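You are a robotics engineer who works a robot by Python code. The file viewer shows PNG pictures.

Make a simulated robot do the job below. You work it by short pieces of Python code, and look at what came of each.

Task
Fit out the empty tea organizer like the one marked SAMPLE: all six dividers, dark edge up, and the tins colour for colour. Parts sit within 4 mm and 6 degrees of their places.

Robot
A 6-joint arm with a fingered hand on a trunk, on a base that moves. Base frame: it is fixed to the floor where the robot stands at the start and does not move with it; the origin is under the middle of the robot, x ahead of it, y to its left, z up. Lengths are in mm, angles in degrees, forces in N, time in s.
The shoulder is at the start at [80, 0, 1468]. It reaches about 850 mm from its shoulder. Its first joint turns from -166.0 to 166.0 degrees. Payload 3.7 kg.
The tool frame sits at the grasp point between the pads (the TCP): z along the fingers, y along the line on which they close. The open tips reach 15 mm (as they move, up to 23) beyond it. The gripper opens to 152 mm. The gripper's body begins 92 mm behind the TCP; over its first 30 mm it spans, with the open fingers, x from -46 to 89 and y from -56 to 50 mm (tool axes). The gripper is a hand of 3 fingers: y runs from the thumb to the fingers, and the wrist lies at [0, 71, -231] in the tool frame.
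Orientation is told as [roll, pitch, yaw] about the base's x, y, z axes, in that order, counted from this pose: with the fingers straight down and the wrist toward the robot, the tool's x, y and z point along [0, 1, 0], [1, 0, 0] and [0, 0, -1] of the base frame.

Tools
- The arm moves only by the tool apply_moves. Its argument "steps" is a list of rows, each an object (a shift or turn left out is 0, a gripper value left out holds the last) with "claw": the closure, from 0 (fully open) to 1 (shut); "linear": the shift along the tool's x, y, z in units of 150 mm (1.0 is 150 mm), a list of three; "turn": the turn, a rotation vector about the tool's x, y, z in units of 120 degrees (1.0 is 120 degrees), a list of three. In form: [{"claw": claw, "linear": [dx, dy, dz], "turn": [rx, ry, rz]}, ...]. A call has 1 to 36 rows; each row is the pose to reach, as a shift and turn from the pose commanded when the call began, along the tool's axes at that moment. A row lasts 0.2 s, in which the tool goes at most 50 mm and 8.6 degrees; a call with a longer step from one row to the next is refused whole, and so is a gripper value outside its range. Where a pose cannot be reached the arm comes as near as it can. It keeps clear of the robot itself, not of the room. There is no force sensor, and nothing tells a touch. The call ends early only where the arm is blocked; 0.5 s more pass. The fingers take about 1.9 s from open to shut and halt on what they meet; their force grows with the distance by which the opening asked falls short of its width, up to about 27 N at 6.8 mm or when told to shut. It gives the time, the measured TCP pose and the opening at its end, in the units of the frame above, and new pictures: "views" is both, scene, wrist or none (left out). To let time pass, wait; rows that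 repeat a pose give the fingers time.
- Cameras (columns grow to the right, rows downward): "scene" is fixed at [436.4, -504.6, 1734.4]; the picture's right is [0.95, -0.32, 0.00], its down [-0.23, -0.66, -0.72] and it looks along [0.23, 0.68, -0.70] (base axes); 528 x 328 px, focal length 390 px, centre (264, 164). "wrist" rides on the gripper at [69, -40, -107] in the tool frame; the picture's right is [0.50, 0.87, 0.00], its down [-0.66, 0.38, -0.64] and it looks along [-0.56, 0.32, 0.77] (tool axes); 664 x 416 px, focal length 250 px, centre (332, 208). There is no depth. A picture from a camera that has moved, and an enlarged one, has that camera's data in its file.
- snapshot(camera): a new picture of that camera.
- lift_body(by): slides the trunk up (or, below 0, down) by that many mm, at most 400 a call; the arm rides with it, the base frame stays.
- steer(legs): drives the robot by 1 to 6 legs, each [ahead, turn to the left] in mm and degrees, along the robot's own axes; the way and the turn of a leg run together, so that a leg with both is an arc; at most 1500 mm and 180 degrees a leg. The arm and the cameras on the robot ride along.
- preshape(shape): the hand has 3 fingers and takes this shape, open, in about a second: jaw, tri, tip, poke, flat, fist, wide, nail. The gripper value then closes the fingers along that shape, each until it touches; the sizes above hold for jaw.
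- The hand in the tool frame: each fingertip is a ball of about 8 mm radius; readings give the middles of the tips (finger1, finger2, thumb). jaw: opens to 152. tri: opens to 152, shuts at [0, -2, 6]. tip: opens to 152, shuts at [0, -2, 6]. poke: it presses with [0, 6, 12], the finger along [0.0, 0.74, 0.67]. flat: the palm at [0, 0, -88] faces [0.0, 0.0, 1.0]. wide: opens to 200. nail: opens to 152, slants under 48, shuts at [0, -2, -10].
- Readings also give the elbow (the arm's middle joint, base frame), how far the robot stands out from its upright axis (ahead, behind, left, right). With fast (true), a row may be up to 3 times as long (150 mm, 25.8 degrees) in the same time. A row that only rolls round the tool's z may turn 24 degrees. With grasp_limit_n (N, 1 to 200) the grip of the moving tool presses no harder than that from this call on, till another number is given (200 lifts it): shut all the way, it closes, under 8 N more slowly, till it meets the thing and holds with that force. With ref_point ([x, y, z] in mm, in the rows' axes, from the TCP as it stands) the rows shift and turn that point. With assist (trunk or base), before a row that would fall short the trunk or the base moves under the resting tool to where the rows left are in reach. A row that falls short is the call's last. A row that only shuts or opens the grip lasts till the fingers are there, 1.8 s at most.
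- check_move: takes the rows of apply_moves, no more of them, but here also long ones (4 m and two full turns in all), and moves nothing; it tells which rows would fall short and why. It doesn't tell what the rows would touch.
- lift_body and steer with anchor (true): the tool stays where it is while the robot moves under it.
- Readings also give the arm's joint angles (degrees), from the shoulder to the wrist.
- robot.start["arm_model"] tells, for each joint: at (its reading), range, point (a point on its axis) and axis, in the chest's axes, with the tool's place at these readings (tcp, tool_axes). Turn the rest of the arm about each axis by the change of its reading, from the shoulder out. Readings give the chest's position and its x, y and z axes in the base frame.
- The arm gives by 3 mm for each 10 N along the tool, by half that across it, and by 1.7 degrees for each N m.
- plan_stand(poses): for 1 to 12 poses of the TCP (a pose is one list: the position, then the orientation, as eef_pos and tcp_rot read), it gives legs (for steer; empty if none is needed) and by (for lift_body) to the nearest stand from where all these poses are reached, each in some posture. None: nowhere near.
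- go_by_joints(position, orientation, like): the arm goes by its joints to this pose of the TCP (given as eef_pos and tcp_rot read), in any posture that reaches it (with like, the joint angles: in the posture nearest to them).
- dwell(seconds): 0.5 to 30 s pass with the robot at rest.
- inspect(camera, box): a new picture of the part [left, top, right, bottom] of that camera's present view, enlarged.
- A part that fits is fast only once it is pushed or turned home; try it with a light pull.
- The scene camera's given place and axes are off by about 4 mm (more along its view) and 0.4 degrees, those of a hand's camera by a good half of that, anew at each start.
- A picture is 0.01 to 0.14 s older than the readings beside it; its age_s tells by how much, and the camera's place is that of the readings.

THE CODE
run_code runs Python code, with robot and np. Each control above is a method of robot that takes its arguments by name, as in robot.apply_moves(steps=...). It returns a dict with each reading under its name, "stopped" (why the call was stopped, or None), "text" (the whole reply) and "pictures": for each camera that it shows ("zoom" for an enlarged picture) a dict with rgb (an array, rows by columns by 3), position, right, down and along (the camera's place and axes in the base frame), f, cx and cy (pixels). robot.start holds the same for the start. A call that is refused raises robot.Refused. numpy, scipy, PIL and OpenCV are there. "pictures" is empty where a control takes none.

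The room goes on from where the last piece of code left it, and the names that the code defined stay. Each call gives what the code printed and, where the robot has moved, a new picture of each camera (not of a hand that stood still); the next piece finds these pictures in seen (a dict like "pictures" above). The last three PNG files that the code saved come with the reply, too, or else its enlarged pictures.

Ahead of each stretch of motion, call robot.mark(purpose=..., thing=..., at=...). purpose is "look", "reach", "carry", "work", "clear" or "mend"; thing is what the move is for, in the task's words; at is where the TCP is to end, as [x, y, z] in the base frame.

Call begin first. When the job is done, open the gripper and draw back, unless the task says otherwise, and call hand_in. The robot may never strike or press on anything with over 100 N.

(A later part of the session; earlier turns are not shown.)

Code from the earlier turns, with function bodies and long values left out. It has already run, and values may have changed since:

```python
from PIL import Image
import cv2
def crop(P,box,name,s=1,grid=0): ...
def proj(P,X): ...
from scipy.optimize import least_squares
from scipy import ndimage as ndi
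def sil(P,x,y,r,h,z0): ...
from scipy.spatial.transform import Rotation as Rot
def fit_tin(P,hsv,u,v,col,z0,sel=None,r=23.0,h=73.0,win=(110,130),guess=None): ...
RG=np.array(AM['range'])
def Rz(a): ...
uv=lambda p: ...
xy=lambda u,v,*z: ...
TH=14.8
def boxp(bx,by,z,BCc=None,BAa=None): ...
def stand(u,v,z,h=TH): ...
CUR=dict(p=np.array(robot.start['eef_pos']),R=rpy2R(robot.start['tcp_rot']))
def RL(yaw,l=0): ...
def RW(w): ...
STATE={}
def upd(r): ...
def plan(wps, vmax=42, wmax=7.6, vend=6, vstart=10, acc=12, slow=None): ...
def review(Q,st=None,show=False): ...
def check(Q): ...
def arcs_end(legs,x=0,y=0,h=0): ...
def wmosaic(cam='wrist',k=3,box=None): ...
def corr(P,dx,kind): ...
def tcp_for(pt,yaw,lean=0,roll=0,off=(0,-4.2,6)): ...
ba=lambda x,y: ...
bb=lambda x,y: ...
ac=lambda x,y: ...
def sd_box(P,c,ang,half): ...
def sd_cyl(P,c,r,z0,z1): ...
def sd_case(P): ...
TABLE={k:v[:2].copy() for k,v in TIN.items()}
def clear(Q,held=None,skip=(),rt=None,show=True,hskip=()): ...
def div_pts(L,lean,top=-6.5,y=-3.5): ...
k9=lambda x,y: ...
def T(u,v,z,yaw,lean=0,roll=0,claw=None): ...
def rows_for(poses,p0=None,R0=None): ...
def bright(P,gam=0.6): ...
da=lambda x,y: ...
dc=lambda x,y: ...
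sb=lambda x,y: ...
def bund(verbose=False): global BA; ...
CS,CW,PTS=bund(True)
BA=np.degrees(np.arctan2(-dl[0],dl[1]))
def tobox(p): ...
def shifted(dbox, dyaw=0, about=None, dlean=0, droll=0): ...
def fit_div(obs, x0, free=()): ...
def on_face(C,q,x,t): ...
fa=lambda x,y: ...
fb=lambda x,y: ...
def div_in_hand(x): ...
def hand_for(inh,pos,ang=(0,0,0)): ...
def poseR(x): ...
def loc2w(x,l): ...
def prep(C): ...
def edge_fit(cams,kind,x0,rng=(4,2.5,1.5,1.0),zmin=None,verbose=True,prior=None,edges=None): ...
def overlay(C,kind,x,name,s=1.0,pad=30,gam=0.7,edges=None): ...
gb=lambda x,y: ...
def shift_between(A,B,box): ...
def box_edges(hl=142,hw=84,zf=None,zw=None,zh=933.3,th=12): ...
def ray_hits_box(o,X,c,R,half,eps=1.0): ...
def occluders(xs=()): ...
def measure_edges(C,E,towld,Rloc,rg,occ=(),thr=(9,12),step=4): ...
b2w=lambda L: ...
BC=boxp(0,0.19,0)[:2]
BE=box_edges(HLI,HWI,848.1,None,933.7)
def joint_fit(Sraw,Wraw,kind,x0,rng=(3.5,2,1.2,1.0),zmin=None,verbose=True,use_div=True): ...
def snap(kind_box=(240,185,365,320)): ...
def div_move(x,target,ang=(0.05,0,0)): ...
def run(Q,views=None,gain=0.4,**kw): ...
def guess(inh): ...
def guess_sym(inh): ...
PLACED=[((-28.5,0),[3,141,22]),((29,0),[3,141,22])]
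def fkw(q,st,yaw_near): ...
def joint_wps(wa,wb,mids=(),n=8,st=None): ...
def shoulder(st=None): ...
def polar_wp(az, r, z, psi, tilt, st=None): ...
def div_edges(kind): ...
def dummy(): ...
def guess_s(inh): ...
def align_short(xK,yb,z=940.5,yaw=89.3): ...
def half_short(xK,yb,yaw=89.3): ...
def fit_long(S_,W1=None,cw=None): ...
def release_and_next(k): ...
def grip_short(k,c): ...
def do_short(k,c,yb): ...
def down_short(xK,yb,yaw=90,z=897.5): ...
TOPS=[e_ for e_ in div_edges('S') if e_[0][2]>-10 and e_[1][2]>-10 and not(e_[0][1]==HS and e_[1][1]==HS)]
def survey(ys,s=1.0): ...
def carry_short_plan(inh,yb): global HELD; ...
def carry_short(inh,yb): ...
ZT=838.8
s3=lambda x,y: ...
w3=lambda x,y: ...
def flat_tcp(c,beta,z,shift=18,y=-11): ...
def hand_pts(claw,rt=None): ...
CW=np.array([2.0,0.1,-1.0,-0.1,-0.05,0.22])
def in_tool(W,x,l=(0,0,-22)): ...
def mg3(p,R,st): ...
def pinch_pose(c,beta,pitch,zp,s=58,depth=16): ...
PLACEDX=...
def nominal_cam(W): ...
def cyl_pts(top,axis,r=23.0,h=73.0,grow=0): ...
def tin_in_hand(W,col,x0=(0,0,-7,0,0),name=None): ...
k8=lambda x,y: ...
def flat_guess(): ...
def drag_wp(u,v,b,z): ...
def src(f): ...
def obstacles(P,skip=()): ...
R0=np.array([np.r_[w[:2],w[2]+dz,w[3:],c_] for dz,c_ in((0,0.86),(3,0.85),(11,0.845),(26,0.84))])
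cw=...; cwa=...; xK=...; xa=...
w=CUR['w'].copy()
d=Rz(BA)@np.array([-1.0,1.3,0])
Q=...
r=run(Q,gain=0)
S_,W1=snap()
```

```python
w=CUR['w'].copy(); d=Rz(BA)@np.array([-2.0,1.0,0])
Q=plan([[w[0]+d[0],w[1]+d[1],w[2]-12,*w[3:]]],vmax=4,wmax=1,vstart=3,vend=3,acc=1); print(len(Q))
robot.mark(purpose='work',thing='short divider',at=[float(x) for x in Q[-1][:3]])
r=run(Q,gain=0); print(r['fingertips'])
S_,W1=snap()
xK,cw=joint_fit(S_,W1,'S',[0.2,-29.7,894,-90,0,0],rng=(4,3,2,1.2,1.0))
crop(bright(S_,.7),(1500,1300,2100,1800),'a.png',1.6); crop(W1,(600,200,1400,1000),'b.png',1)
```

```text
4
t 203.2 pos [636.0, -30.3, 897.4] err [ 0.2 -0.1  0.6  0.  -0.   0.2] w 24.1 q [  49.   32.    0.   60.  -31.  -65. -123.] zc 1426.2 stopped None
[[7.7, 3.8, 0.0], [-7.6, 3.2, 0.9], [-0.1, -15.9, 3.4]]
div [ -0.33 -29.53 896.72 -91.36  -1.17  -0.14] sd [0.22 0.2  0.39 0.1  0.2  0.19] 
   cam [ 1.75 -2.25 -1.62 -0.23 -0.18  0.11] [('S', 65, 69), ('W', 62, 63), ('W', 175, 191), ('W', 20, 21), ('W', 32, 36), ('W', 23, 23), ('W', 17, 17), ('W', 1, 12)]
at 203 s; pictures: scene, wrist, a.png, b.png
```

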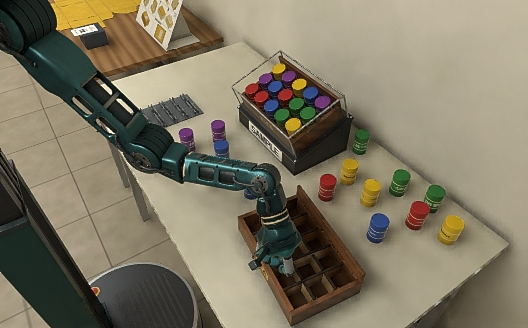

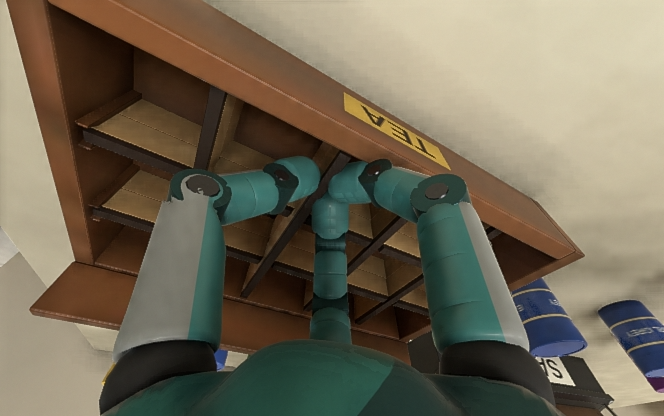

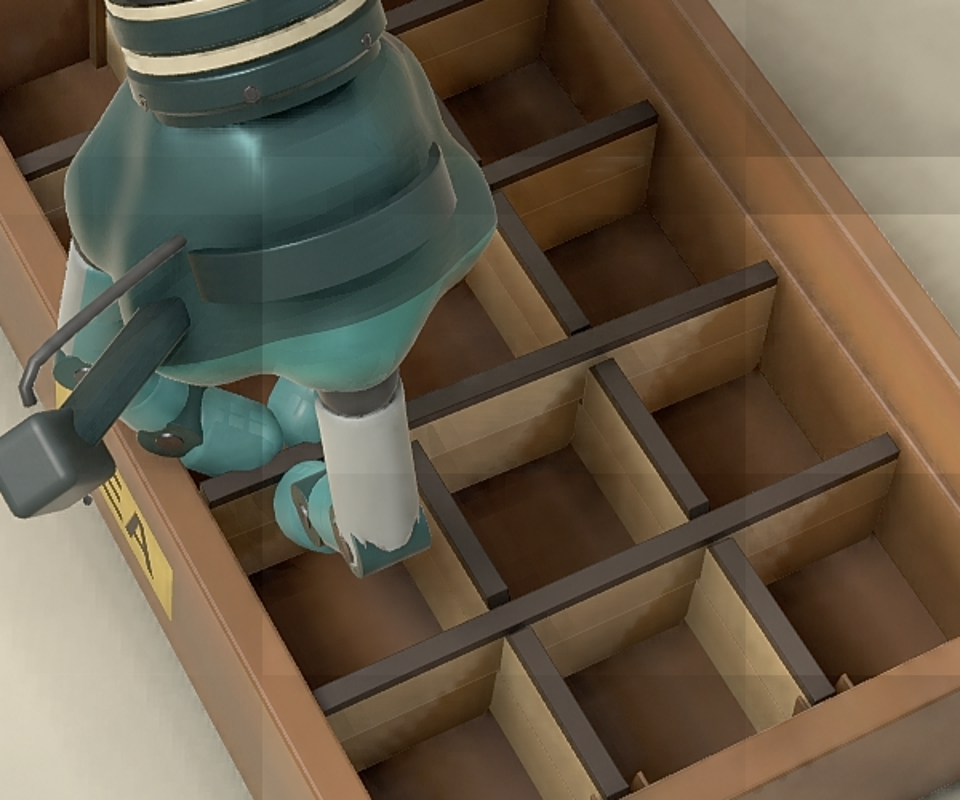

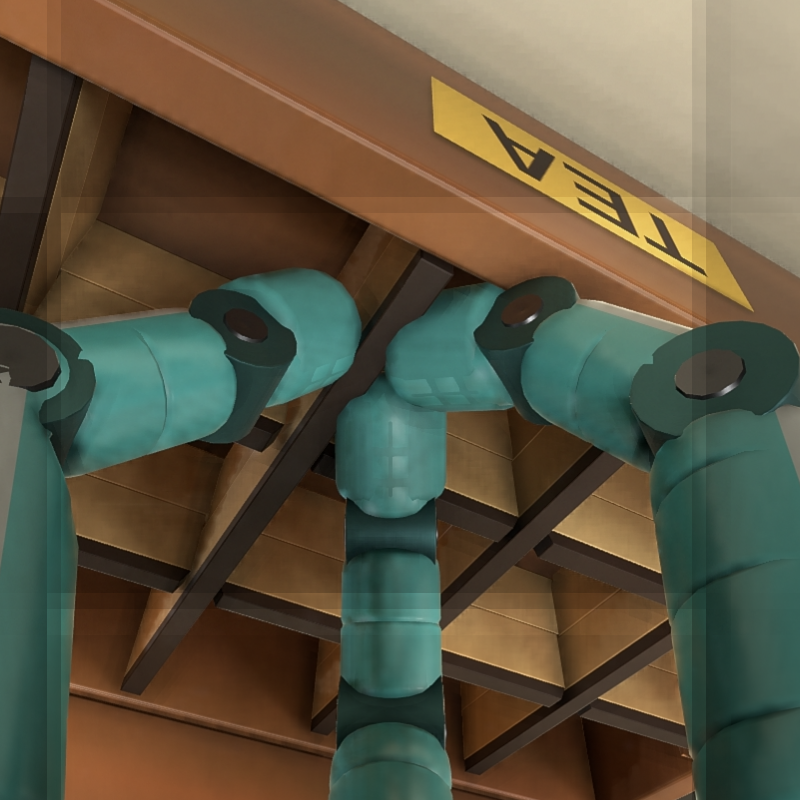

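```python
w=CUR['w'].copy(); d=Rz(BA)@np.array([2.0,-0.5,0])
robot.mark(purpose='clear',thing='short divider',at=[float(w[0]),float(w[1]),float(w[2]+12)])
R0=np.array([np.r_[w[:2]+d[:2]*k_,w[2]+dz,w[3:],c_] for k_,dz,c_ in((0.3,1.5,0.79),(0.7,5,0.775),(1,12,0.77))])
r=run(R0,gain=0); print(r['fingertips'])
S_,W1=snap()
xK,cw=joint_fit(S_,W1,'S',[0.2,-29.7,894,-90,0,0],rng=(4,3,2,1.2,1.0))
crop(bright(S_,.7),(1500,1300,2100,1800),'a.png',1.6); crop(W1,(600,200,1400,1000),'b.png',1)
```

```text
t 204.1 pos [640.2, -31.0, 909.1] err [ 2.3 -0.5  0.3 -0.1 -0.1  0.2] w 34.5 q [  49.   32.    0.   62.  -30.  -67. -124.] zc 1426.2 stopped None
[[20.9, 11.5, 5.4], [-20.9, 13.0, 6.6], [0.5, -24.5, 6.6]]
div [  0.28 -29.37 893.72 -90.72  -0.81  -0.27] sd [0.3  0.25 0.51 0.14 0.29 0.89] 
   cam [ 2.62 -0.9   0.68 -0.17 -0.09  0.14] [('S', 66, 67), ('W', 63, 67), ('W', 167, 181), ('W', 22, 25), ('W', 39, 39), ('W', 20, 24), ('W', 20, 20), ('W', 0, 8)]
at 204 s; pictures: scene, wrist, a.png, b.png
```

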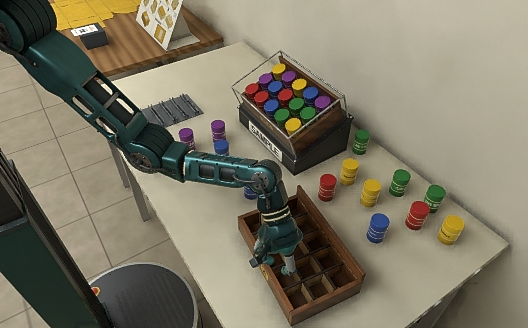

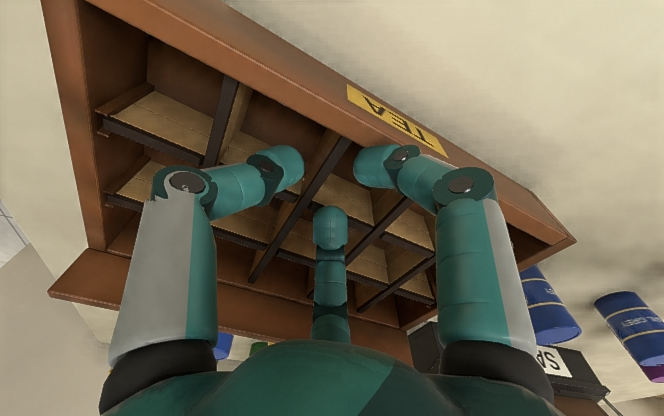

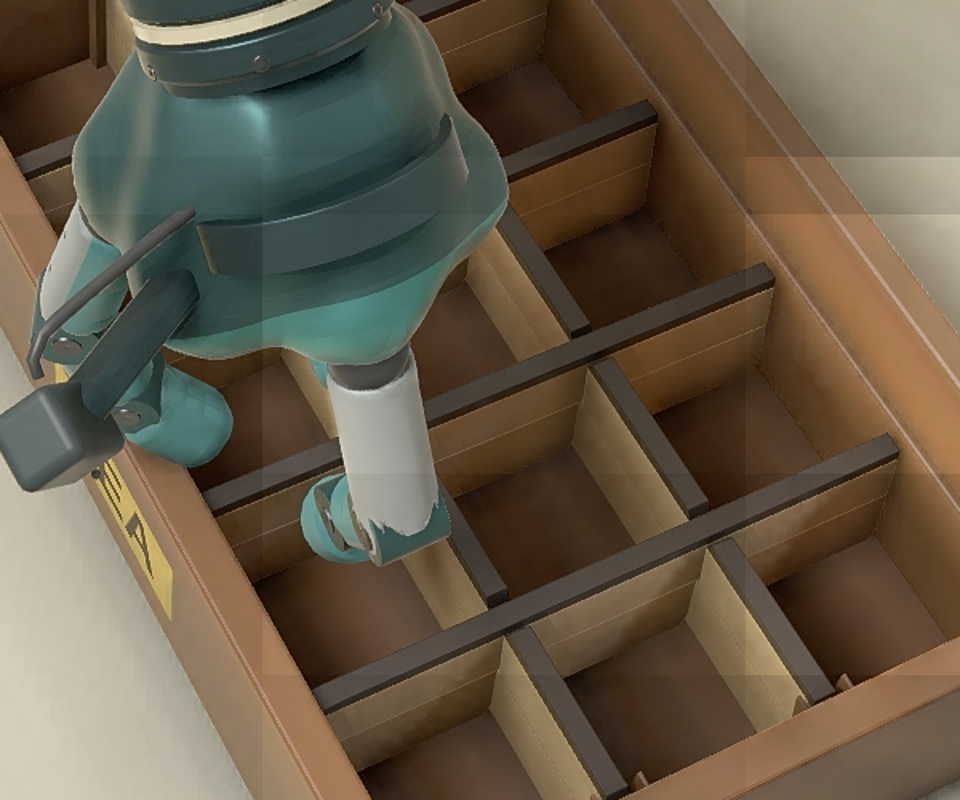

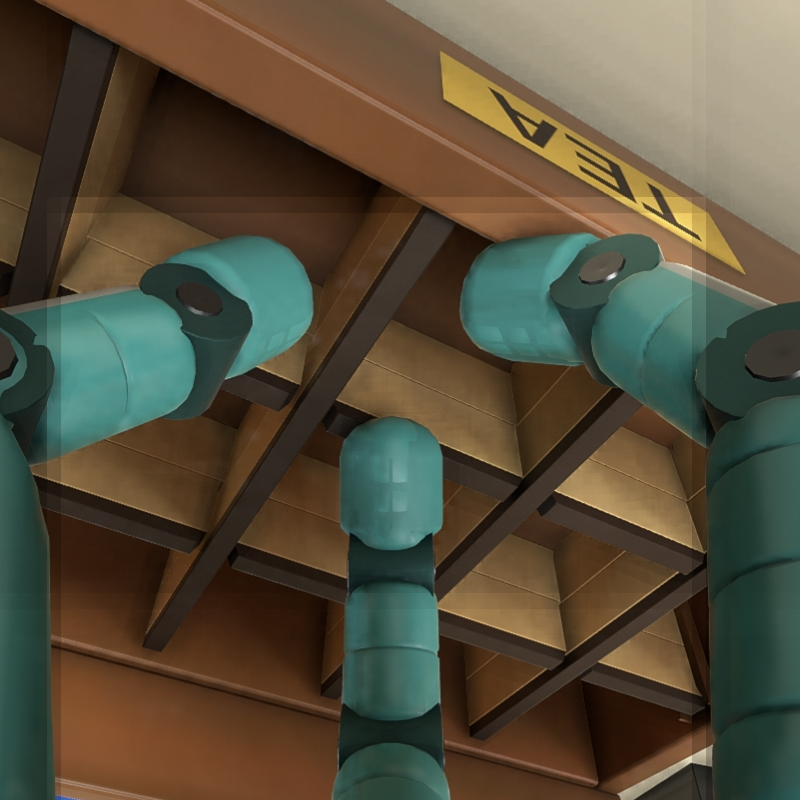

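```python
Sc=corr(S_,CS,'scene'); Wc=corr(W1,cw,'wrist')
for y_ in (-29.5,28.44,-88.1):
    x_=edge_fit([Sc,Wc],'S',[0.2,y_,892.6,90,0,0],rng=(3,2,1,1),prior=[0.5,0.02,.02,.02,.02,3],edges=TOPS)
x1=edge_fit([Sc,Wc],'S',[0.2,-29.5,892.6,90,0,0],rng=(3,2,1,1),prior=[0.5,0.02,.02,.02,.02,3],edges=TOPS)
overlay(Wc,'S',[0.2,-29.5,892.6,90,0,0],'b.png',2.0,pad=60,edges=TOPS); overlay(Sc,'S',[0.2,-29.5,892.6,90,0,0],'a.png',3.0,pad=30,edges=TOPS)
```

```text
edge fit [ -0.28 -29.28 893.42  89.1    0.35  -0.01] inliers [(62, 62), (66, 66)] sd [0.39 0.13 0.34 0.12 0.29 0.1 ]
edge fit [ -0.28  30.24 890.38  88.96  -1.7    0.  ] inliers [(18, 18), (39, 40)] sd [0.56 1.19 1.63 0.88 1.17 0.1 ]
edge fit [  0.12 -87.65 893.08  89.62   0.05  -0.  ] inliers [(76, 76), (27, 28)] sd [0.39 0.13 0.31 0.14 0.32 0.1 ]
edge fit [ -0.28 -29.28 893.42  89.1    0.35  -0.01] inliers [(62, 62), (66, 66)] sd [0.39 0.13 0.34 0.12 0.29 0.1 ]
at 204 s; pictures: b.png, a.png
```

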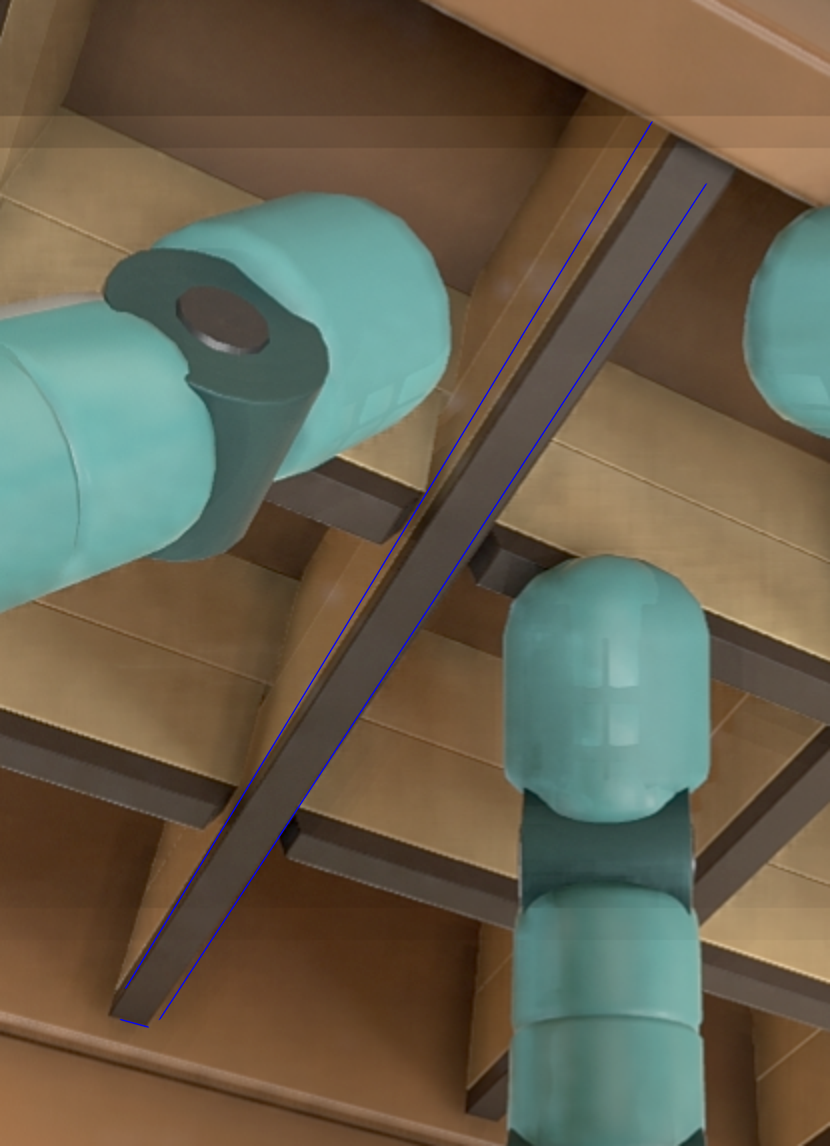

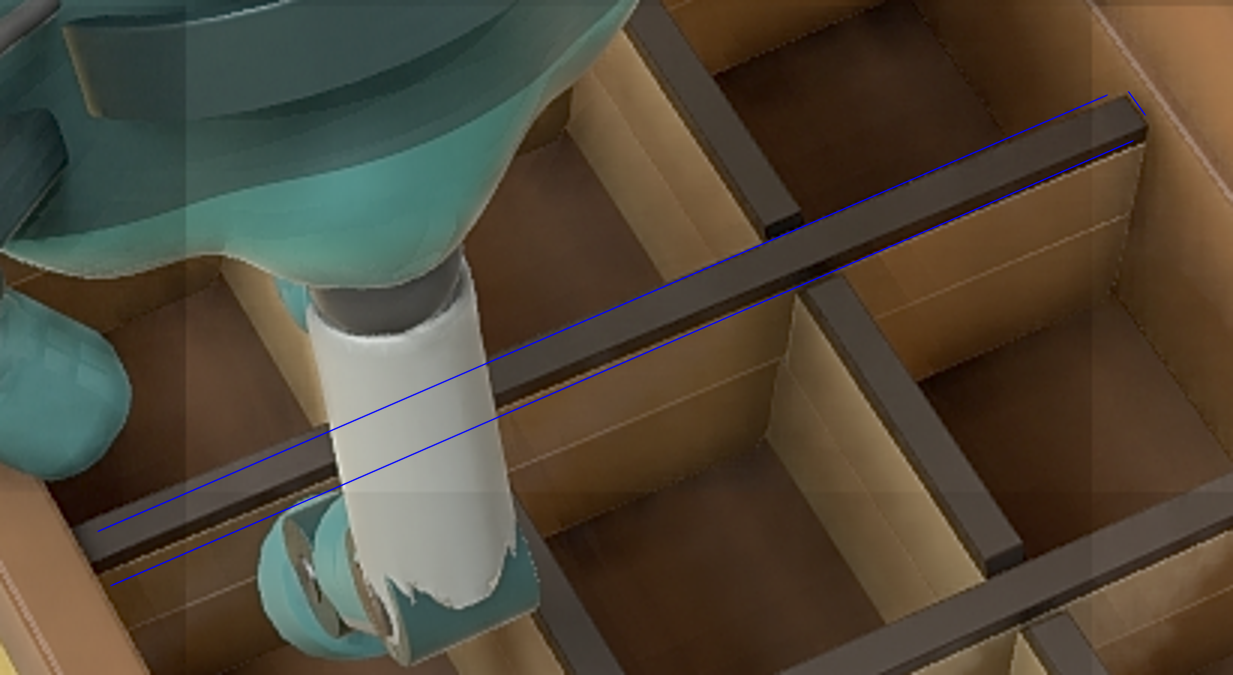

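```python
PLACED.append(((0,-29.4),[83,3,22])); PLACEDX.append(('S',np.array([0.1,-29.3,892.9,89.2,0,0])))
S_=wmosaic('scene',6,(120,100,480,260)); Sc=corr(S_,CS,'scene'); hs=cv2.cvtColor(S_['rgb'],cv2.COLOR_RGB2HSV).astype(int)
im=S_['rgb'].copy()
for k,c_ in TABLE.items():
    q=proj(Sc,np.r_[c_,ZT+36][None])[0]
    try:
        p,e=fit_tin(Sc,hs,q[0],q[1],k[0],ZT,guess=c_); print(k,uv(np.r_[c_,0])[:2],(p-c_).round(1),round(e,1))
    except Exception as ex: print(k,'hidden')
    cv2.polylines(im,[cv2.convexHull(sil(Sc,c_[0],c_[1],23,73,ZT).astype(np.float32)).astype(np.int32)],True,(0,255,255),1)
crop(dict(rgb=im),(720,600,2880,1560),'a.png',0.7)
print(RG)
def yawset(p,st,zs,az=None):
    s=shoulder(st); az=np.degrees(np.arctan2(p[1]-s[1],p[0]-s[0])); ps=np.arange(60,181,5)
    m=np.array([min(mg3(np.r_[p[:2],z],RL(az+ψ),st) for z in zs) for ψ in ps]); return az,ps,m
for zc in (1330,1400,1470):
    st=stand(310,-20,zc); print('trunk',zc)
    for r_ in (230,260,300,350,420,500,560,600,630):
        out=[]
        for a_ in (0,-40,-70):
            p=shoulder(st)+r_*np.array([np.cos(np.radians(a_+TH)),np.sin(np.radians(a_+TH))]); az,ps,m=yawset(p,st,(905,950,1003))
            out.append((int(ps[m>3].min()),int(ps[m>3].max())) if (m>3).any() else None)
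        print(r_,out)
```

```text
R1 hidden
P1 [627.81 372.33] [0.7 1.4] 36.5
P2 hidden
B1 [695.11 253.62] [ 7.5 37.8] 46.0
B2 [696.25  77.89] [-1.2 -1.7] 86.7
R2 [878.35 -54.02] [0.1 0.1] 4.5
Y1 [977.64 -41.4 ] [-0. -0.] 3.2
G1 [1105.96   40.2 ] [-0.1 -0.2] 3.4
Y2 [ 969.52 -141.41] [0.1 0. ] 5.9
G2 [1070.79 -160.78] [0. 0.] 5.2
B3 [ 895.18 -243.19] [-0.  -0.1] 5.8
R3 [1017.39 -273.21] [0. 0.] 5.3
G3 [1103.85 -258.17] [0.9 0.4] 23.5
Y3 [1053.05 -356.32] [ 0.1 -0. ] 6.5
P3 [734.95 349.98] [1.4 3.6] 16.7
[[-164.  164.]
 [ -66.  124.]
 [   0.    0.]
 [   2.  147.]
 [-164.  164.]
 [-115.   55.]
 [-172.  172.]]
trunk 1330
230 [None, None, None]
260 [None, None, None]
300 [None, None, None]
350 [None, None, None]
420 [(140, 160), (140, 160), (140, 160)]
500 [(110, 165), (110, 165), (110, 165)]
560 [(90, 165), (90, 165), (90, 165)]
600 [(120, 165), (120, 165), (120, 165)]
630 [(150, 170), (150, 170), (150, 170)]
trunk 1400
230 [None, None, None]
260 [(135, 145), (135, 145), (135, 145)]
300 [(130, 165), (130, 165), (130, 165)]
350 [(125, 165), (125, 165), (125, 165)]
420 [(110, 165), (110, 165), (110, 165)]
500 [(95, 165), (95, 165), (95, 165)]
560 [(110, 165), (110, 165), (110, 165)]
600 [(150, 170), (150, 170), (150, 170)]
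630 [None, None, None]
trunk 1470
230 [(115, 120), (115, 120), (115, 170)]
260 [(110, 145), (110, 150), (110, 170)]
300 [(110, 170), (110, 170), (110, 170)]
350 [(105, 165), (105, 165), (105, 165)]
420 [(95, 165), (95, 165), (95, 165)]
500 [(95, 170), (95, 170), (95, 170)]
560 [(150, 170), (150, 170), (150, 170)]
600 [None, None, None]
630 [None, None, None]
at 204 s; pictures: a.png
```

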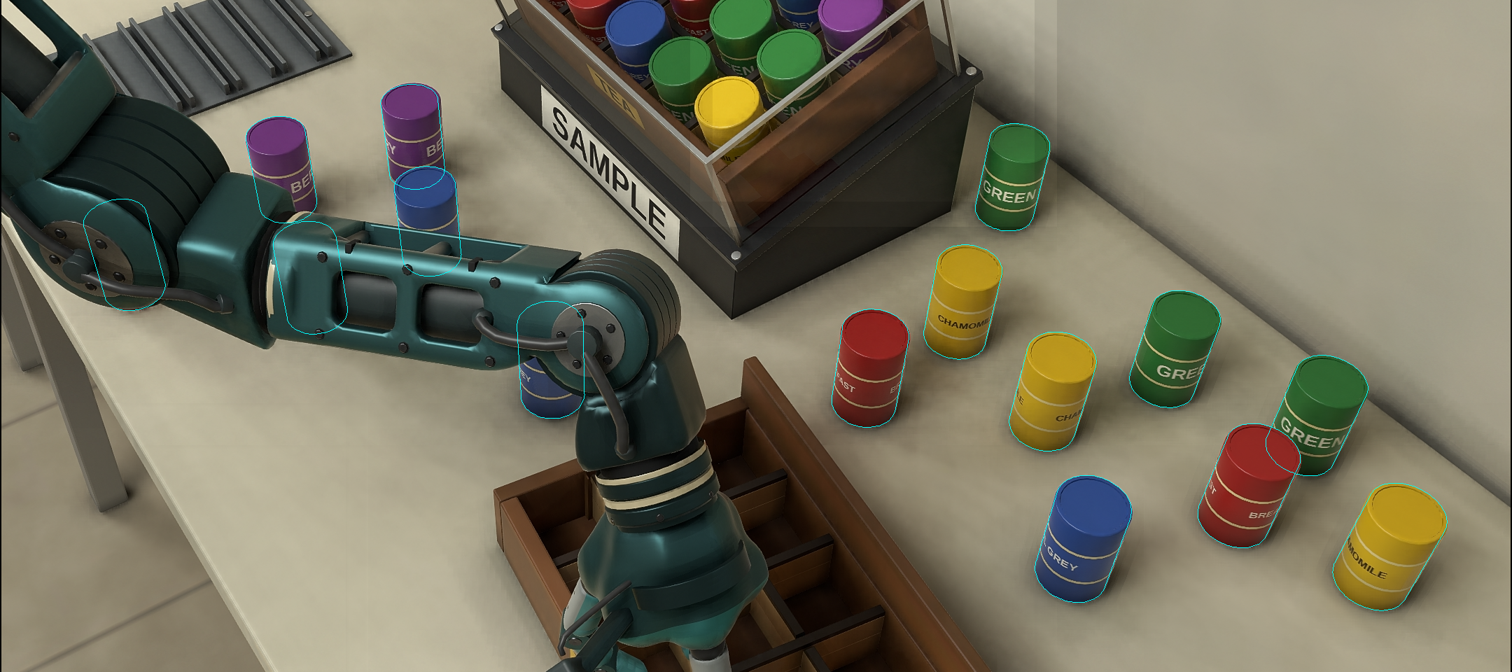

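```python
LAY=['YPYBP','PBRGG','RRBGY']
def cell(r_,c_): return boxp(58-58*r_+0.1,115.6-58.15*c_,0)[:2]
print({(r_,c_):uv(np.r_[cell(r_,c_),0])[:2].round() for r_ in range(3) for c_ in range(5)})
def st_sh(u,v,h,z): # shoulder in table frame, heading in table frame
    p=xy(u-80*np.cos(np.radians(h)),v-80*np.sin(np.radians(h))); return (p[0],p[1],h+TH,z)
def place_m(rc,st):
    ys=[120] if rc[0]==0 else [95,100,105,110,115]
    ys=ys+[y-120 for y in ys]+[y+120 for y in ys]
    return max((min(mg3(np.r_[cell(*rc),z],RL(y+BA),st) for z in (918,995)),y) for y in ys)
def pick_m(k,st,zs=(905,)):
    p=TABLE[k]; s=shoulder(st); az=np.degrees(np.arctan2(p[1]-s[1],p[0]-s[0]))
    return max((min(mg3(np.r_[p,z],RL(az+ψ),st) for z in zs),ψ) for ψ in (115,130,145,160))
cells2=[(1,2),(2,2),(1,3),(2,3),(1,4),(2,4)]; tins2=['R3','B3','G1','G2','G3','Y3']
for u_ in (490,515,540):
    for v_ in (-40,-10,20,50):
        for h_ in (0,):
            a=[place_m(rc,st_sh(u_,v_,h_,1475)) for rc in cells2]; b=[max(pick_m(k,st_sh(u_,v_,h_,z))[0] for z in (1375,1340)) for k in tins2]
            print(u_,v_,h_,[int(x[0]) for x in a],[int(x) for x in b])
```

```text
{(0, 0): array([742., -72.]), (0, 1): array([ 734., -129.]), (0, 2): array([ 726., -187.]), (0, 3): array([ 717., -244.]), (0, 4): array([ 709., -302.]), (1, 0): array([684., -63.]), (1, 1): array([ 676., -121.]), (1, 2): array([ 668., -179.]), (1, 3): array([ 660., -236.]), (1, 4): array([ 652., -294.]), (2, 0): array([627., -55.]), (2, 1): array([ 619., -113.]), (2, 2): array([ 611., -171.]), (2, 3): array([ 603., -228.]), (2, 4): array([ 594., -286.])}
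490 -40 0 [8, 0, 8, -1, 22, 16] [32, 29, 14, 26, -99, -99]
490 -10 0 [5, -2, 18, 10, 26, 19] [28, 29, 16, 22, -99, -99]
490 20 0 [10, 0, 23, 17, 24, 16] [20, 30, 18, 18, -99, -99]
490 50 0 [20, 11, 27, 20, 22, 14] [16, 31, 18, 17, -99, -99]
515 -40 0 [4, -4, 4, -1, 20, 14] [34, 28, 24, 32, 8, 12]
515 -10 0 [2, -6, 15, 10, 23, 14] [32, 29, 26, 32, -99, -99]
515 20 0 [6, 0, 21, 15, 20, 11] [32, 29, 27, 31, -99, -99]
515 50 0 [17, 10, 24, 15, 18, 10] [24, 30, 27, 25, -99, -99]
540 -40 0 [0, -9, 1, 0, 17, 11] [36, 28, 32, 36, 19, 20]
540 -10 0 [-1, -11, 13, 10, 19, 8] [35, 28, 32, 34, 18, 16]
540 20 0 [3, 0, 18, 13, 17, 7] [35, 29, 33, 35, 7, -4]
540 50 0 [15, 11, 20, 10, 15, 5] [32, 29, 33, 32, -99, -99]
at 204 s; pictures: none, as the robot has not moved
```

```python
def pm(rc,st,y,zs=(918,960,997)): return round(min(mg3(np.r_[cell(*rc),z],RL(y+BA),st) for z in zs))
for u_,v_ in ((380,20),(395,15),(395,35),(385,45)):
    for zc in (1380,1400):
        st=st_sh(u_,v_,0,zc)
        print(u_,v_,zc,'back',[pm((0,c_),st,120,(925,1000)) for c_ in range(5)],[(k,round(pick_m(k,st,(905,960))[0]),pick_m(k,st,(905,960))[1]) for k in ('Y1','Y2','B3','P1','P3')])
    st=st_sh(u_,v_,0,1470)
    print('   1470',[pm(rc,st,105) for rc in ((1,0),(1,1),(1,2),(2,1),(2,2))],pm((2,0),st,135),[(k,round(pick_m(k,st,(905,990))[0])) for k in ('P2','B1','B2','R1','R2')])
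print(uv(np.r_[CUR['st'][:2],0]),STATE['r']['robot x, y, heading'])
```

```text
380 20 1380 back [4, 8, 12, 16, 13] [('Y1', 16, 160), ('Y2', 9, 160), ('B3', 25, 145), ('P1', 22, 145), ('P3', 26, 145)]
380 20 1400 back [7, 11, 15, 19, 14] [('Y1', 10, 160), ('Y2', -5, 160), ('B3', 20, 145), ('P1', 26, 145), ('P3', 28, 145)]
   1470 [9, 15, 21, 15, 20] 3 [('P2', 24), ('B1', 29), ('B2', 24), ('R1', 28), ('R2', 32)]
395 15 1380 back [2, 6, 11, 15, 12] [('Y1', 21, 145), ('Y2', 16, 160), ('B3', 30, 145), ('P1', 22, 145), ('P3', 26, 145)]
395 15 1400 back [6, 10, 14, 18, 13] [('Y1', 17, 160), ('Y2', 14, 160), ('B3', 28, 145), ('P1', 25, 145), ('P3', 28, 145)]
   1470 [8, 15, 21, 10, 15] -2 [('P2', 23), ('B1', 29), ('B2', 20), ('R1', 28), ('R2', 32)]
395 35 1380 back [4, 8, 12, 15, 10] [('Y1', 20, 145), ('Y2', 16, 160), ('B3', 29, 145), ('P1', 20, 145), ('P3', 25, 145)]
395 35 1400 back [7, 12, 16, 16, 11] [('Y1', 17, 160), ('Y2', 10, 160), ('B3', 23, 145), ('P1', 24, 145), ('P3', 27, 145)]
   1470 [10, 17, 22, 12, 19] -1 [('P2', 21), ('B1', 29), ('B2', 19), ('R1', 27), ('R2', 32)]
385 45 1380 back [5, 9, 14, 15, 11] [('Y1', 16, 160), ('Y2', 7, 160), ('B3', 21, 145), ('P1', 20, 145), ('P3', 25, 145)]
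385 45 1400 back [9, 13, 17, 16, 12] [('Y1', 12, 160), ('Y2', -99, 160), ('B3', 17, 160), ('P1', 24, 145), ('P3', 27, 145)]
   1470 [11, 18, 23, 16, 24] 3 [('P2', 21), ('B1', 29), ('B2', 21), ('R1', 26), ('R2', 32)]
[219.46 239.17   0.  ] [153.2, 290.6, 14.1]
at 204 s; pictures: none, as the robot has not moved
```

```python
w=CUR['w'].copy()
wps=[[w[0],w[1],w[2]+28,w[3]+1,0,0,0.74],T(670,-135,972,98,0,0,0.64),T(775,-55,978,118,0,0,0.58)]
Q=plan(wps,vstart=12,vend=8); m=review(Q); clear(Q); assert check(Q) and m>0
x,y,h=STATE['r']['robot x, y, heading']; tg=xy(312,30)
f=least_squares(lambda q:arcs_end([(0,-74),(q[0],0),(q[1],74+TH-h)],x,y,h)[:2]-tg,[150,80]); print(f.x)
legs=[[0,-74],[float(f.x[0]),0],[float(f.x[1]),74+TH-h]]
for k_,fr in ((0,.5),(0,1),(1,.5),(1,1),(2,.5),(2,1)):
    L_=[tuple(l) for l in legs[:k_]]+[(legs[k_][0]*fr,legs[k_][1]*fr)]; e=arcs_end(L_,x,y,h)
    print(uv(np.r_[e[:2],0])[:2],round(e[2]-TH),round(mg3(Q[-1][:3],RW(Q[-1]),(e[0],e[1],e[2],1426)),1))
robot.mark(purpose='clear',thing='short divider',at=[float(x) for x in Q[-1][:3]])
r=run(Q)
out=survey([86.45,28.44,-29.5,-88.1])
```

```text
rows 9 min margin 27.4 at 8 min j2 32.1
clear: [('hand-front', 3.3, 0), ('hand-div0', 8.7, 0), ('hand-div5', 14.0, 0), ('hand-div4', 28.3, 0), ('hand-div3', 28.9, 0), ('hand-hiback', 30.4, 6), ('hand-div1', 49.9, 0)]
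check: every row is in reach
[187.93  54.13]
[222.33 241.82] -38 31.9
[222.33 241.82] -75 31.3
[247.13 151.19] -75 32.1
[271.93  60.56] -75 22.9
[286.79  38.51] -37 18.0
[311.98  30.  ] 0 18.4
t 206.4 pos [763.1, 145.2, 977.6] err [-0.2  0.4 -0.4  0.1  0.3  0.1] w 62.8 q [  27.   38.    0.   67.  -23.  -71. -145.] zc 1426.2 stopped None
edge fit [-29.19   1.25 892.57  -0.26  -0.6   -0.01] inliers [(115, 129)] sd [0.11 0.23 0.31 0.07 0.17 0.1 ]
edge fit [ 28.38   0.14 892.58  -0.05  -0.34  -0.01] inliers [(114, 119)] sd [0.13 0.23 0.3  0.11 0.26 0.1 ]
edge fit [  2.49  86.86 892.6   90.04  -0.02  -0.  ] inliers [(67, 67)] sd [0.42 0.21 0.3  0.22 0.3  0.1 ]
edge fit [  2.72  28.92 892.59  90.02  -0.01  -0.  ] inliers [(67, 67)] sd [0.38 0.19 0.3  0.19 0.3  0.1 ]
edge fit [  4.12 -28.85 892.59  88.92  -0.01  -0.  ] inliers [(69, 69)] sd [0.38 0.17 0.3  0.18 0.3  0.1 ]
edge fit [  4.23 -87.45 892.59  89.62  -0.01  -0.  ] inliers [(70, 70)] sd [0.37 0.15 0.3  0.16 0.3  0.1 ]
at 206 s; pictures: scene, wrist, a.png
```

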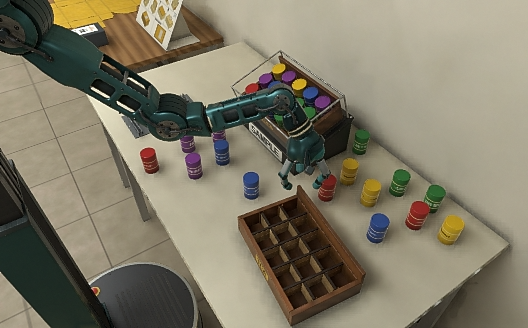

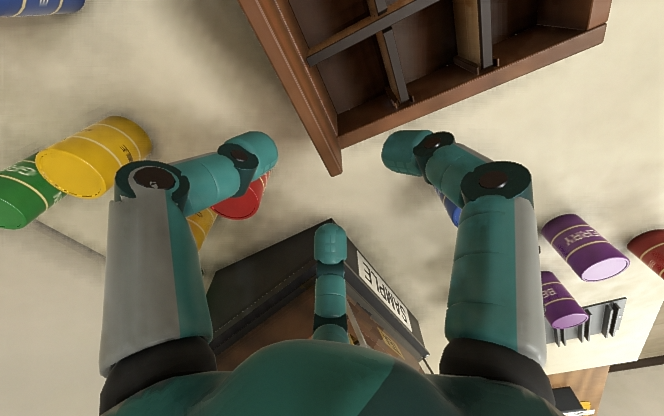

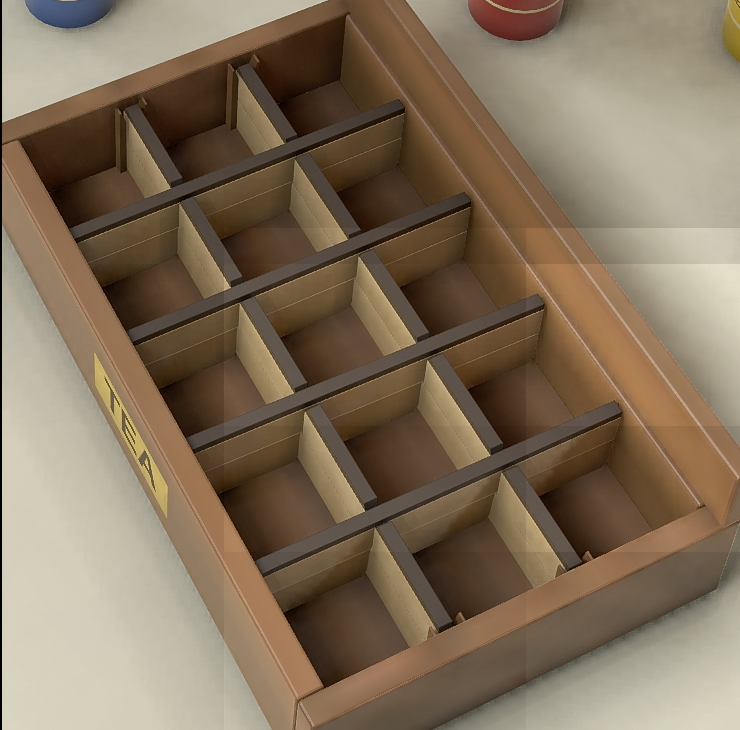

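```python
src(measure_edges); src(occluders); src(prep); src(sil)
def box_shift(S_,extra=()):
    Sc=prep(corr(S_,CS,'scene')); L,Qm,N,sc,ei=measure_edges(Sc,BE,b2w,Rz(BA),2.0,occluders(PLACEDX),thr=(4,12),step=3)
    f=least_squares(lambda y:((proj(Sc,b2w(L@Rz(y[2]).T+np.r_[y[:2],0]))-Qm)*N).sum(1)*sc,[0,0,0],loss='cauchy',f_scale=0.3)
    print('box shift',f.x,(np.abs(f.fun)<.4).sum(),len(L)); return f.x
S_=wmosaic('scene',6,(230,180,375,328)); box_shift(S_)
robot.mark(purpose='reach',thing='yellow tin',at=[*[float(a) for a in TABLE['Y1']],905.0])
r=robot.steer(legs=legs,anchor=True); upd(r); print(r['text'],uv(np.r_[shoulder(),0]),CUR['w']); dummy()
```

```text
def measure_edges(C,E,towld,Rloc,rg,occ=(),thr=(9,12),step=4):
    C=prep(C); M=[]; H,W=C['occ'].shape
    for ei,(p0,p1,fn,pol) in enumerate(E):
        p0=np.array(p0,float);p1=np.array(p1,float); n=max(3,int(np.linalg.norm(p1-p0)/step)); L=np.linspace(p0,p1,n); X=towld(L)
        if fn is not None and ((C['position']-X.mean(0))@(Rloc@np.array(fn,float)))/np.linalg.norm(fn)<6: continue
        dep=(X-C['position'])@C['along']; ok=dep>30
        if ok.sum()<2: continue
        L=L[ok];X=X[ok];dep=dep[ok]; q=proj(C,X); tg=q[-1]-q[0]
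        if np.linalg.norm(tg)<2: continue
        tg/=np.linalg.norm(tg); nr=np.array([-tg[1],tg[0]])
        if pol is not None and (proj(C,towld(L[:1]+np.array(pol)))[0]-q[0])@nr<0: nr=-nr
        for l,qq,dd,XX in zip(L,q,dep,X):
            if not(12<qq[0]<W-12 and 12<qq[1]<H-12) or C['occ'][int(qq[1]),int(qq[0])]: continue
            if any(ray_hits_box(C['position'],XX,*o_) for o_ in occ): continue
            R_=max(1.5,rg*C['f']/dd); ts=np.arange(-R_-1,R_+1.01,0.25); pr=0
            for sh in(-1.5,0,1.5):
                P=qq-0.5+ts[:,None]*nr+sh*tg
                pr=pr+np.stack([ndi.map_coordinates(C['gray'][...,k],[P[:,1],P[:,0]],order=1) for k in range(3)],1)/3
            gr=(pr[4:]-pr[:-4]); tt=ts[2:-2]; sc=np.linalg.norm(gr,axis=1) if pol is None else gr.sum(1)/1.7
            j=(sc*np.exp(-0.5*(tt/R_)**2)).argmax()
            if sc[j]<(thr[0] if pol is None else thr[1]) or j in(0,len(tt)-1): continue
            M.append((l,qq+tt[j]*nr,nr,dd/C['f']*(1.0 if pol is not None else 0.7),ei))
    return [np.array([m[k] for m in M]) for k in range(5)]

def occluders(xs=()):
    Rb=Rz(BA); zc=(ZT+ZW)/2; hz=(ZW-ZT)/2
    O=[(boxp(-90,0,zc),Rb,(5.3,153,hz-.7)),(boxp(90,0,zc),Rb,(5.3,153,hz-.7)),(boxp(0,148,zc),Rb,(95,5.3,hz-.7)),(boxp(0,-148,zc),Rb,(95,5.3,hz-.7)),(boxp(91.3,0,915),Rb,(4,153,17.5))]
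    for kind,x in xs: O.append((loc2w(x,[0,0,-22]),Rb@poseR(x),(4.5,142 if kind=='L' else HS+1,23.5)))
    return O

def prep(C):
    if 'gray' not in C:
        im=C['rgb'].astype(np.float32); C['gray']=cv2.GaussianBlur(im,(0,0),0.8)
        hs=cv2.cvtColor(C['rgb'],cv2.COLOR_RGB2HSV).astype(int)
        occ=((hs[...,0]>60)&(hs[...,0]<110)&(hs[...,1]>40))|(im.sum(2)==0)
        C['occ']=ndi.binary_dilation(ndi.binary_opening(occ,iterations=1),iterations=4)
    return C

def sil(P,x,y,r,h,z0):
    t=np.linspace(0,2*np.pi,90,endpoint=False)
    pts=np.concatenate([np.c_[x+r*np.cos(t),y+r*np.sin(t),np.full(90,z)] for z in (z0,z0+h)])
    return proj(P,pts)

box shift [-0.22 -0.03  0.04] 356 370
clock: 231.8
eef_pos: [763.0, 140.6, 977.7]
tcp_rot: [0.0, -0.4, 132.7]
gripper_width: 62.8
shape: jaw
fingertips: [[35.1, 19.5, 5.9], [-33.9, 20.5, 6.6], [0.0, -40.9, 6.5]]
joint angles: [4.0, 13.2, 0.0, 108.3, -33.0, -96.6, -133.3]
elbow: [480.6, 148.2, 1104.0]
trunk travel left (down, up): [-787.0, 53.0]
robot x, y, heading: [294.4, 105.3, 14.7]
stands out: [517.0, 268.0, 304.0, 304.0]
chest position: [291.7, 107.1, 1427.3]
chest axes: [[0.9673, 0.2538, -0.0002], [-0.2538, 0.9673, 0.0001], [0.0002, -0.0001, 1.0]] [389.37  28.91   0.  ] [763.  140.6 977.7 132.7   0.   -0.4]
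at 232 s; pictures: scene, wrist, a.png
```

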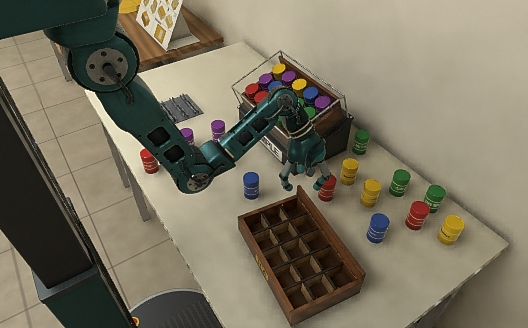

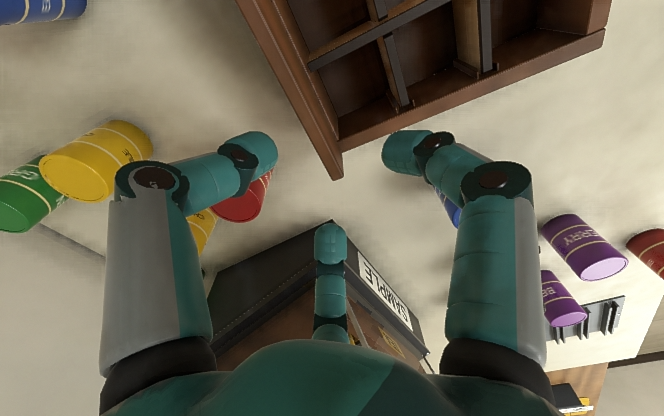

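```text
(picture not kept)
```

```python
TR=23.2
def tin_R(x): return Rot.from_euler('XY',x[3:5],degrees=True).as_matrix()
def t2w(x,l): return np.r_[BC,0]+(np.asarray(x[:3])+np.asarray(l)@tin_R(x).T)@Rz(BA).T    # x: top centre in box frame, tilts
def tin_loc(r=None,h=73.0):
    r=TR if r is None else r; t=np.linspace(0,2*np.pi,120,endpoint=False)
    return np.concatenate([np.c_[rr*np.cos(t),rr*np.sin(t),np.full(120,-z)] for rr,z in((r-1,0),(r,1),(r-0.3,h-1),(r-1.3,h))])
def hsv_of(C):
    if 'hsv' not in C: C['hsv']=cv2.cvtColor(cv2.GaussianBlur(C['rgb'],(0,0),1.0),cv2.COLOR_RGB2HSV).astype(int)
    return C['hsv']
def tmask(C,col):
    h,s,v=np.moveaxis(hsv_of(C),2,0)
    return dict(R=((h<6)|(h>172))&(s>135)&(v>30),P=(h>135)&(h<168)&(s>70),B=(h>101)&(h<125)&(s>70),G=(h>45)&(h<74)&(s>90),Y=(h>18)&(h<29)&(s>165)&(v>60))[col]
def tin_edges(C,col,x,rg,r=None):
    prep(C); key='m'+col
    if key not in C: C[key]=tmask(C,col).astype(np.float32)
    if 'hand' not in C: h_,s_,v_=np.moveaxis(hsv_of(C),2,0); C['hand']=((h_>=74)&(h_<=100)&(s_>40)).astype(np.float32)
    L=tin_loc(r); X=t2w(x,L); q=proj(C,X); dep=((X-C['position'])@C['along']).mean(); idx=cv2.convexHull(q.astype(np.float32),returnPoints=False)[:,0]
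    ce=q.mean(0); M=[]; px=C['f']/dep; acc=0; H,W=C['occ'].shape
    for i,j in zip(idx,np.roll(idx,-1)):
        d=q[j]-q[i]; ln=np.linalg.norm(d)
        if ln<1e-3: continue
        nr=np.array([d[1],-d[0]])/ln; nr=nr if (q[i]-ce)@nr>0 else -nr
        s=acc
        while s<ln:
            l=L[i]+(L[j]-L[i])*s/ln; qq=proj(C,t2w(x,l[None]))[0]; s+=2.0*px
            if not(15<qq[0]<W-15 and 15<qq[1]<H-15): continue
            R_=max(2.5,rg*px); ts=np.arange(-R_-4,R_+4.01,0.25); P=qq-0.5+ts[:,None]*nr; co=[P[:,1],P[:,0]]
            m=ndi.map_coordinates(C[key],co,order=1); cs=np.r_[0,np.cumsum(m)]; n=12
            k=np.arange(n,len(ts)-n); sc=(cs[k]-cs[k-n])-(cs[k+n]-cs[k]); kk=k[(sc*np.exp(-0.1*(ts[k]/R_)**2)).argmax()]
            if sc.max()<0.8*n: continue
            if ndi.map_coordinates(C['hand'],co,order=1)[kk:kk+16].mean()>0.25: continue
            pr_=np.stack([ndi.map_coordinates(C['gray'][...,c_],co,order=1) for c_ in range(3)],1); g=np.r_[0,0,np.linalg.norm(pr_[4:]-pr_[:-4],axis=1),0,0]
            a_=max(2,kk-8); k2=a_+g[a_:kk+9].argmax()
            M.append((l,qq+ts[k2]*nr,nr,1/px))
        acc=s-ln
    return [np.array([m[k] for m in M]) for k in range(4)]
def tin_fit(cams,col,x0,prior=(.02,.02,.05,.1,.1),rng=(5,3,1.5),r=None,verbose=True,draw=None):
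    x=np.array(x0,float)
    for rg in rng:
        sets=[(C,tin_edges(C,col,x,rg,r)) for C in cams]; sets=[s for s in sets if len(s[1][0])]
        if not sets: print('no tin seen'); return None
        f=least_squares(lambda y:np.concatenate([((proj(C,t2w(y,L))-Qm)*N).sum(1)*sc for C,(L,Qm,N,sc) in sets]+[(y-np.array(x0))*np.array(prior)]),x,loss='cauchy',f_scale=max(0.3,rg/5)); x=f.x
    if verbose:
        i=0;inf=[]
        for C,s in sets: n=len(s[0]); inf.append((int((np.abs(f.fun[i:i+n])<.6).sum()),n,round(float(np.median(f.fun[i:i+n])),2))); i+=n
        print('tin',col,x.round(1),'bottom',(x[:3]+tin_R(x)@[0,0,-73]).round(1),inf,'sd',(np.sqrt(np.diag(np.linalg.inv(f.jac.T@f.jac)))*0.4).round(2))
    if draw:
        ims=[]
        for C,s in sets:
            q=proj(C,t2w(x,tin_loc(r))); c_=(q.min(0)+q.max(0))/2; hw=int(np.ptp(q,axis=0).max()*draw); x0_,y0_=(c_-hw).astype(int); s_=480/(2*hw)
            im=np.array(Image.fromarray((255*(C['rgb']/255.)**.8).astype(np.uint8)).crop((x0_,y0_,x0_+2*hw,y0_+2*hw)).resize((480,480),Image.BICUBIC))
            cv2.polylines(im,[(((cv2.convexHull(q.astype(np.float32))[:,0]-[x0_,y0_])*s_-.5)*16).astype(np.int32)],True,(0,255,255),1,cv2.LINE_AA,4); ims.append(im)
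        Image.fromarray(np.hstack(ims)).save('a.png')
    return x
S_=wmosaic('scene',6,(120,100,480,260)); Sc=corr(S_,CS,'scene'); W1=wmosaic(); Wc=corr(W1,CW,'wrist')
for k,c_ in TABLE.items():
    x0=np.r_[tobox(np.r_[c_,ZT+73]),0,0]; print(k,end=' ')
    x=tin_fit([Sc],k[0],x0,prior=(.02,.02,5,5,5))
    if x is not None: print('    shift',(boxp(*x[:3])[:2]-c_).round(1))
x=tin_fit([Sc,Wc],'Y',np.r_[tobox(np.r_[TABLE['Y2'],ZT+73]),0,0],draw=0.8)
```

```text
R1 tin R [-254.7  494.8  911.8   -0.    -0.6] bottom [-254.   494.8  838.8] [(46, 64, -0.1)] sd [0.21 0.21 0.08 0.09 0.26]
    shift [-0.5 -1.5]
P1 tin P [-116.3  539.6  911.8    0.     0. ] bottom [-116.3  539.6  838.8] [(31, 31, -0.02)] sd [0.2  0.24 0.08 0.08 0.08]
    shift [0.4 0.4]
P2 no tin seen
B1 tin B [-33.7 431.8 911.8   0.    0. ] bottom [-33.7 431.8 838.8] [(2, 2, -0.0)] sd [5.99 2.89 0.08 0.08 0.08]
    shift [-0.2  0.7]
B2 tin B [ -7.1 258.9 911.8  -3.2   1.2] bottom [ -8.6 254.8 838.9] [(71, 80, -0.04)] sd [0.19 0.27 0.08 0.39 0.25]
    shift [0.6 1.7]
R2 tin R [191.3 151.1 911.8  -0.    1.1] bottom [189.8 151.  838.8] [(43, 51, -0.03)] sd [0.28 0.2  0.08 0.11 0.3 ]
    shift [ 0.5 -1. ]
Y1 tin Y [286.7 177.6 911.8  -0.    0. ] bottom [286.7 177.5 838.8] [(61, 99, -0.2)] sd [0.17 0.19 0.08 0.08 0.09]
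    shift [-0.6 -1. ]
G1 tin G [402.1 276.3 911.8  -0.    0. ] bottom [402.1 276.2 838.8] [(66, 91, -0.14)] sd [0.15 0.18 0.08 0.12 0.08]
    shift [-0.9 -1. ]
Y2 tin Y [294.8  79.5 911.8  -2.3   2.6] bottom [291.5  76.6 838.9] [(77, 100, -0.03)] sd [0.24 0.23 0.08 0.32 0.33]
    shift [1.2 1.4]
G2 tin G [398.1  74.1 911.8  -1.8   3.1] bottom [394.1  71.9 838.9] [(91, 101, -0.03)] sd [0.28 0.24 0.08 0.36 0.4 ]
    shift [1.6 1.1]
B3 tin B [235.2 -32.1 911.8  -1.8   2. ] bottom [232.6 -34.3 838.9] [(74, 87, -0.01)] sd [0.21 0.19 0.08 0.29 0.3 ]
    shift [1.1 0.9]
R3 tin R [361.  -44.7 911.8  -1.7   3. ] bottom [357.2 -46.9 838.9] [(73, 88, -0.05)] sd [0.25 0.23 0.08 0.3  0.33]
    shift [1.7 1. ]
G3 tin G [443.2 -18.1 911.8   0.    0. ] bottom [443.2 -18.1 838.8] [(57, 78, -0.07)] sd [0.18 0.13 0.08 0.08 0.08]
    shift [0.4 0.5]
Y3 tin Y [ 407.6 -122.   911.8   -1.5    2.7] bottom [ 404.1 -123.9  838.9] [(75, 93, -0.02)] sd [0.26 0.19 0.08 0.29 0.35]
    shift [1.4 1. ]
P3 tin P [ -5.7 534.3 911.8  -0.   -0. ] bottom [ -5.7 534.3 838.8] [(50, 63, -0.09)] sd [0.16 0.21 0.08 0.08 0.08]
    shift [1.6 2.4]
tin Y [293.3  78.2 914.6  -0.1   2.4] bottom [290.2  78.1 841.7] [(36, 99, 0.15), (77, 93, -0.09)] sd [0.34 0.18 0.18 0.27 0.35]
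at 232 s; pictures: a.png
```

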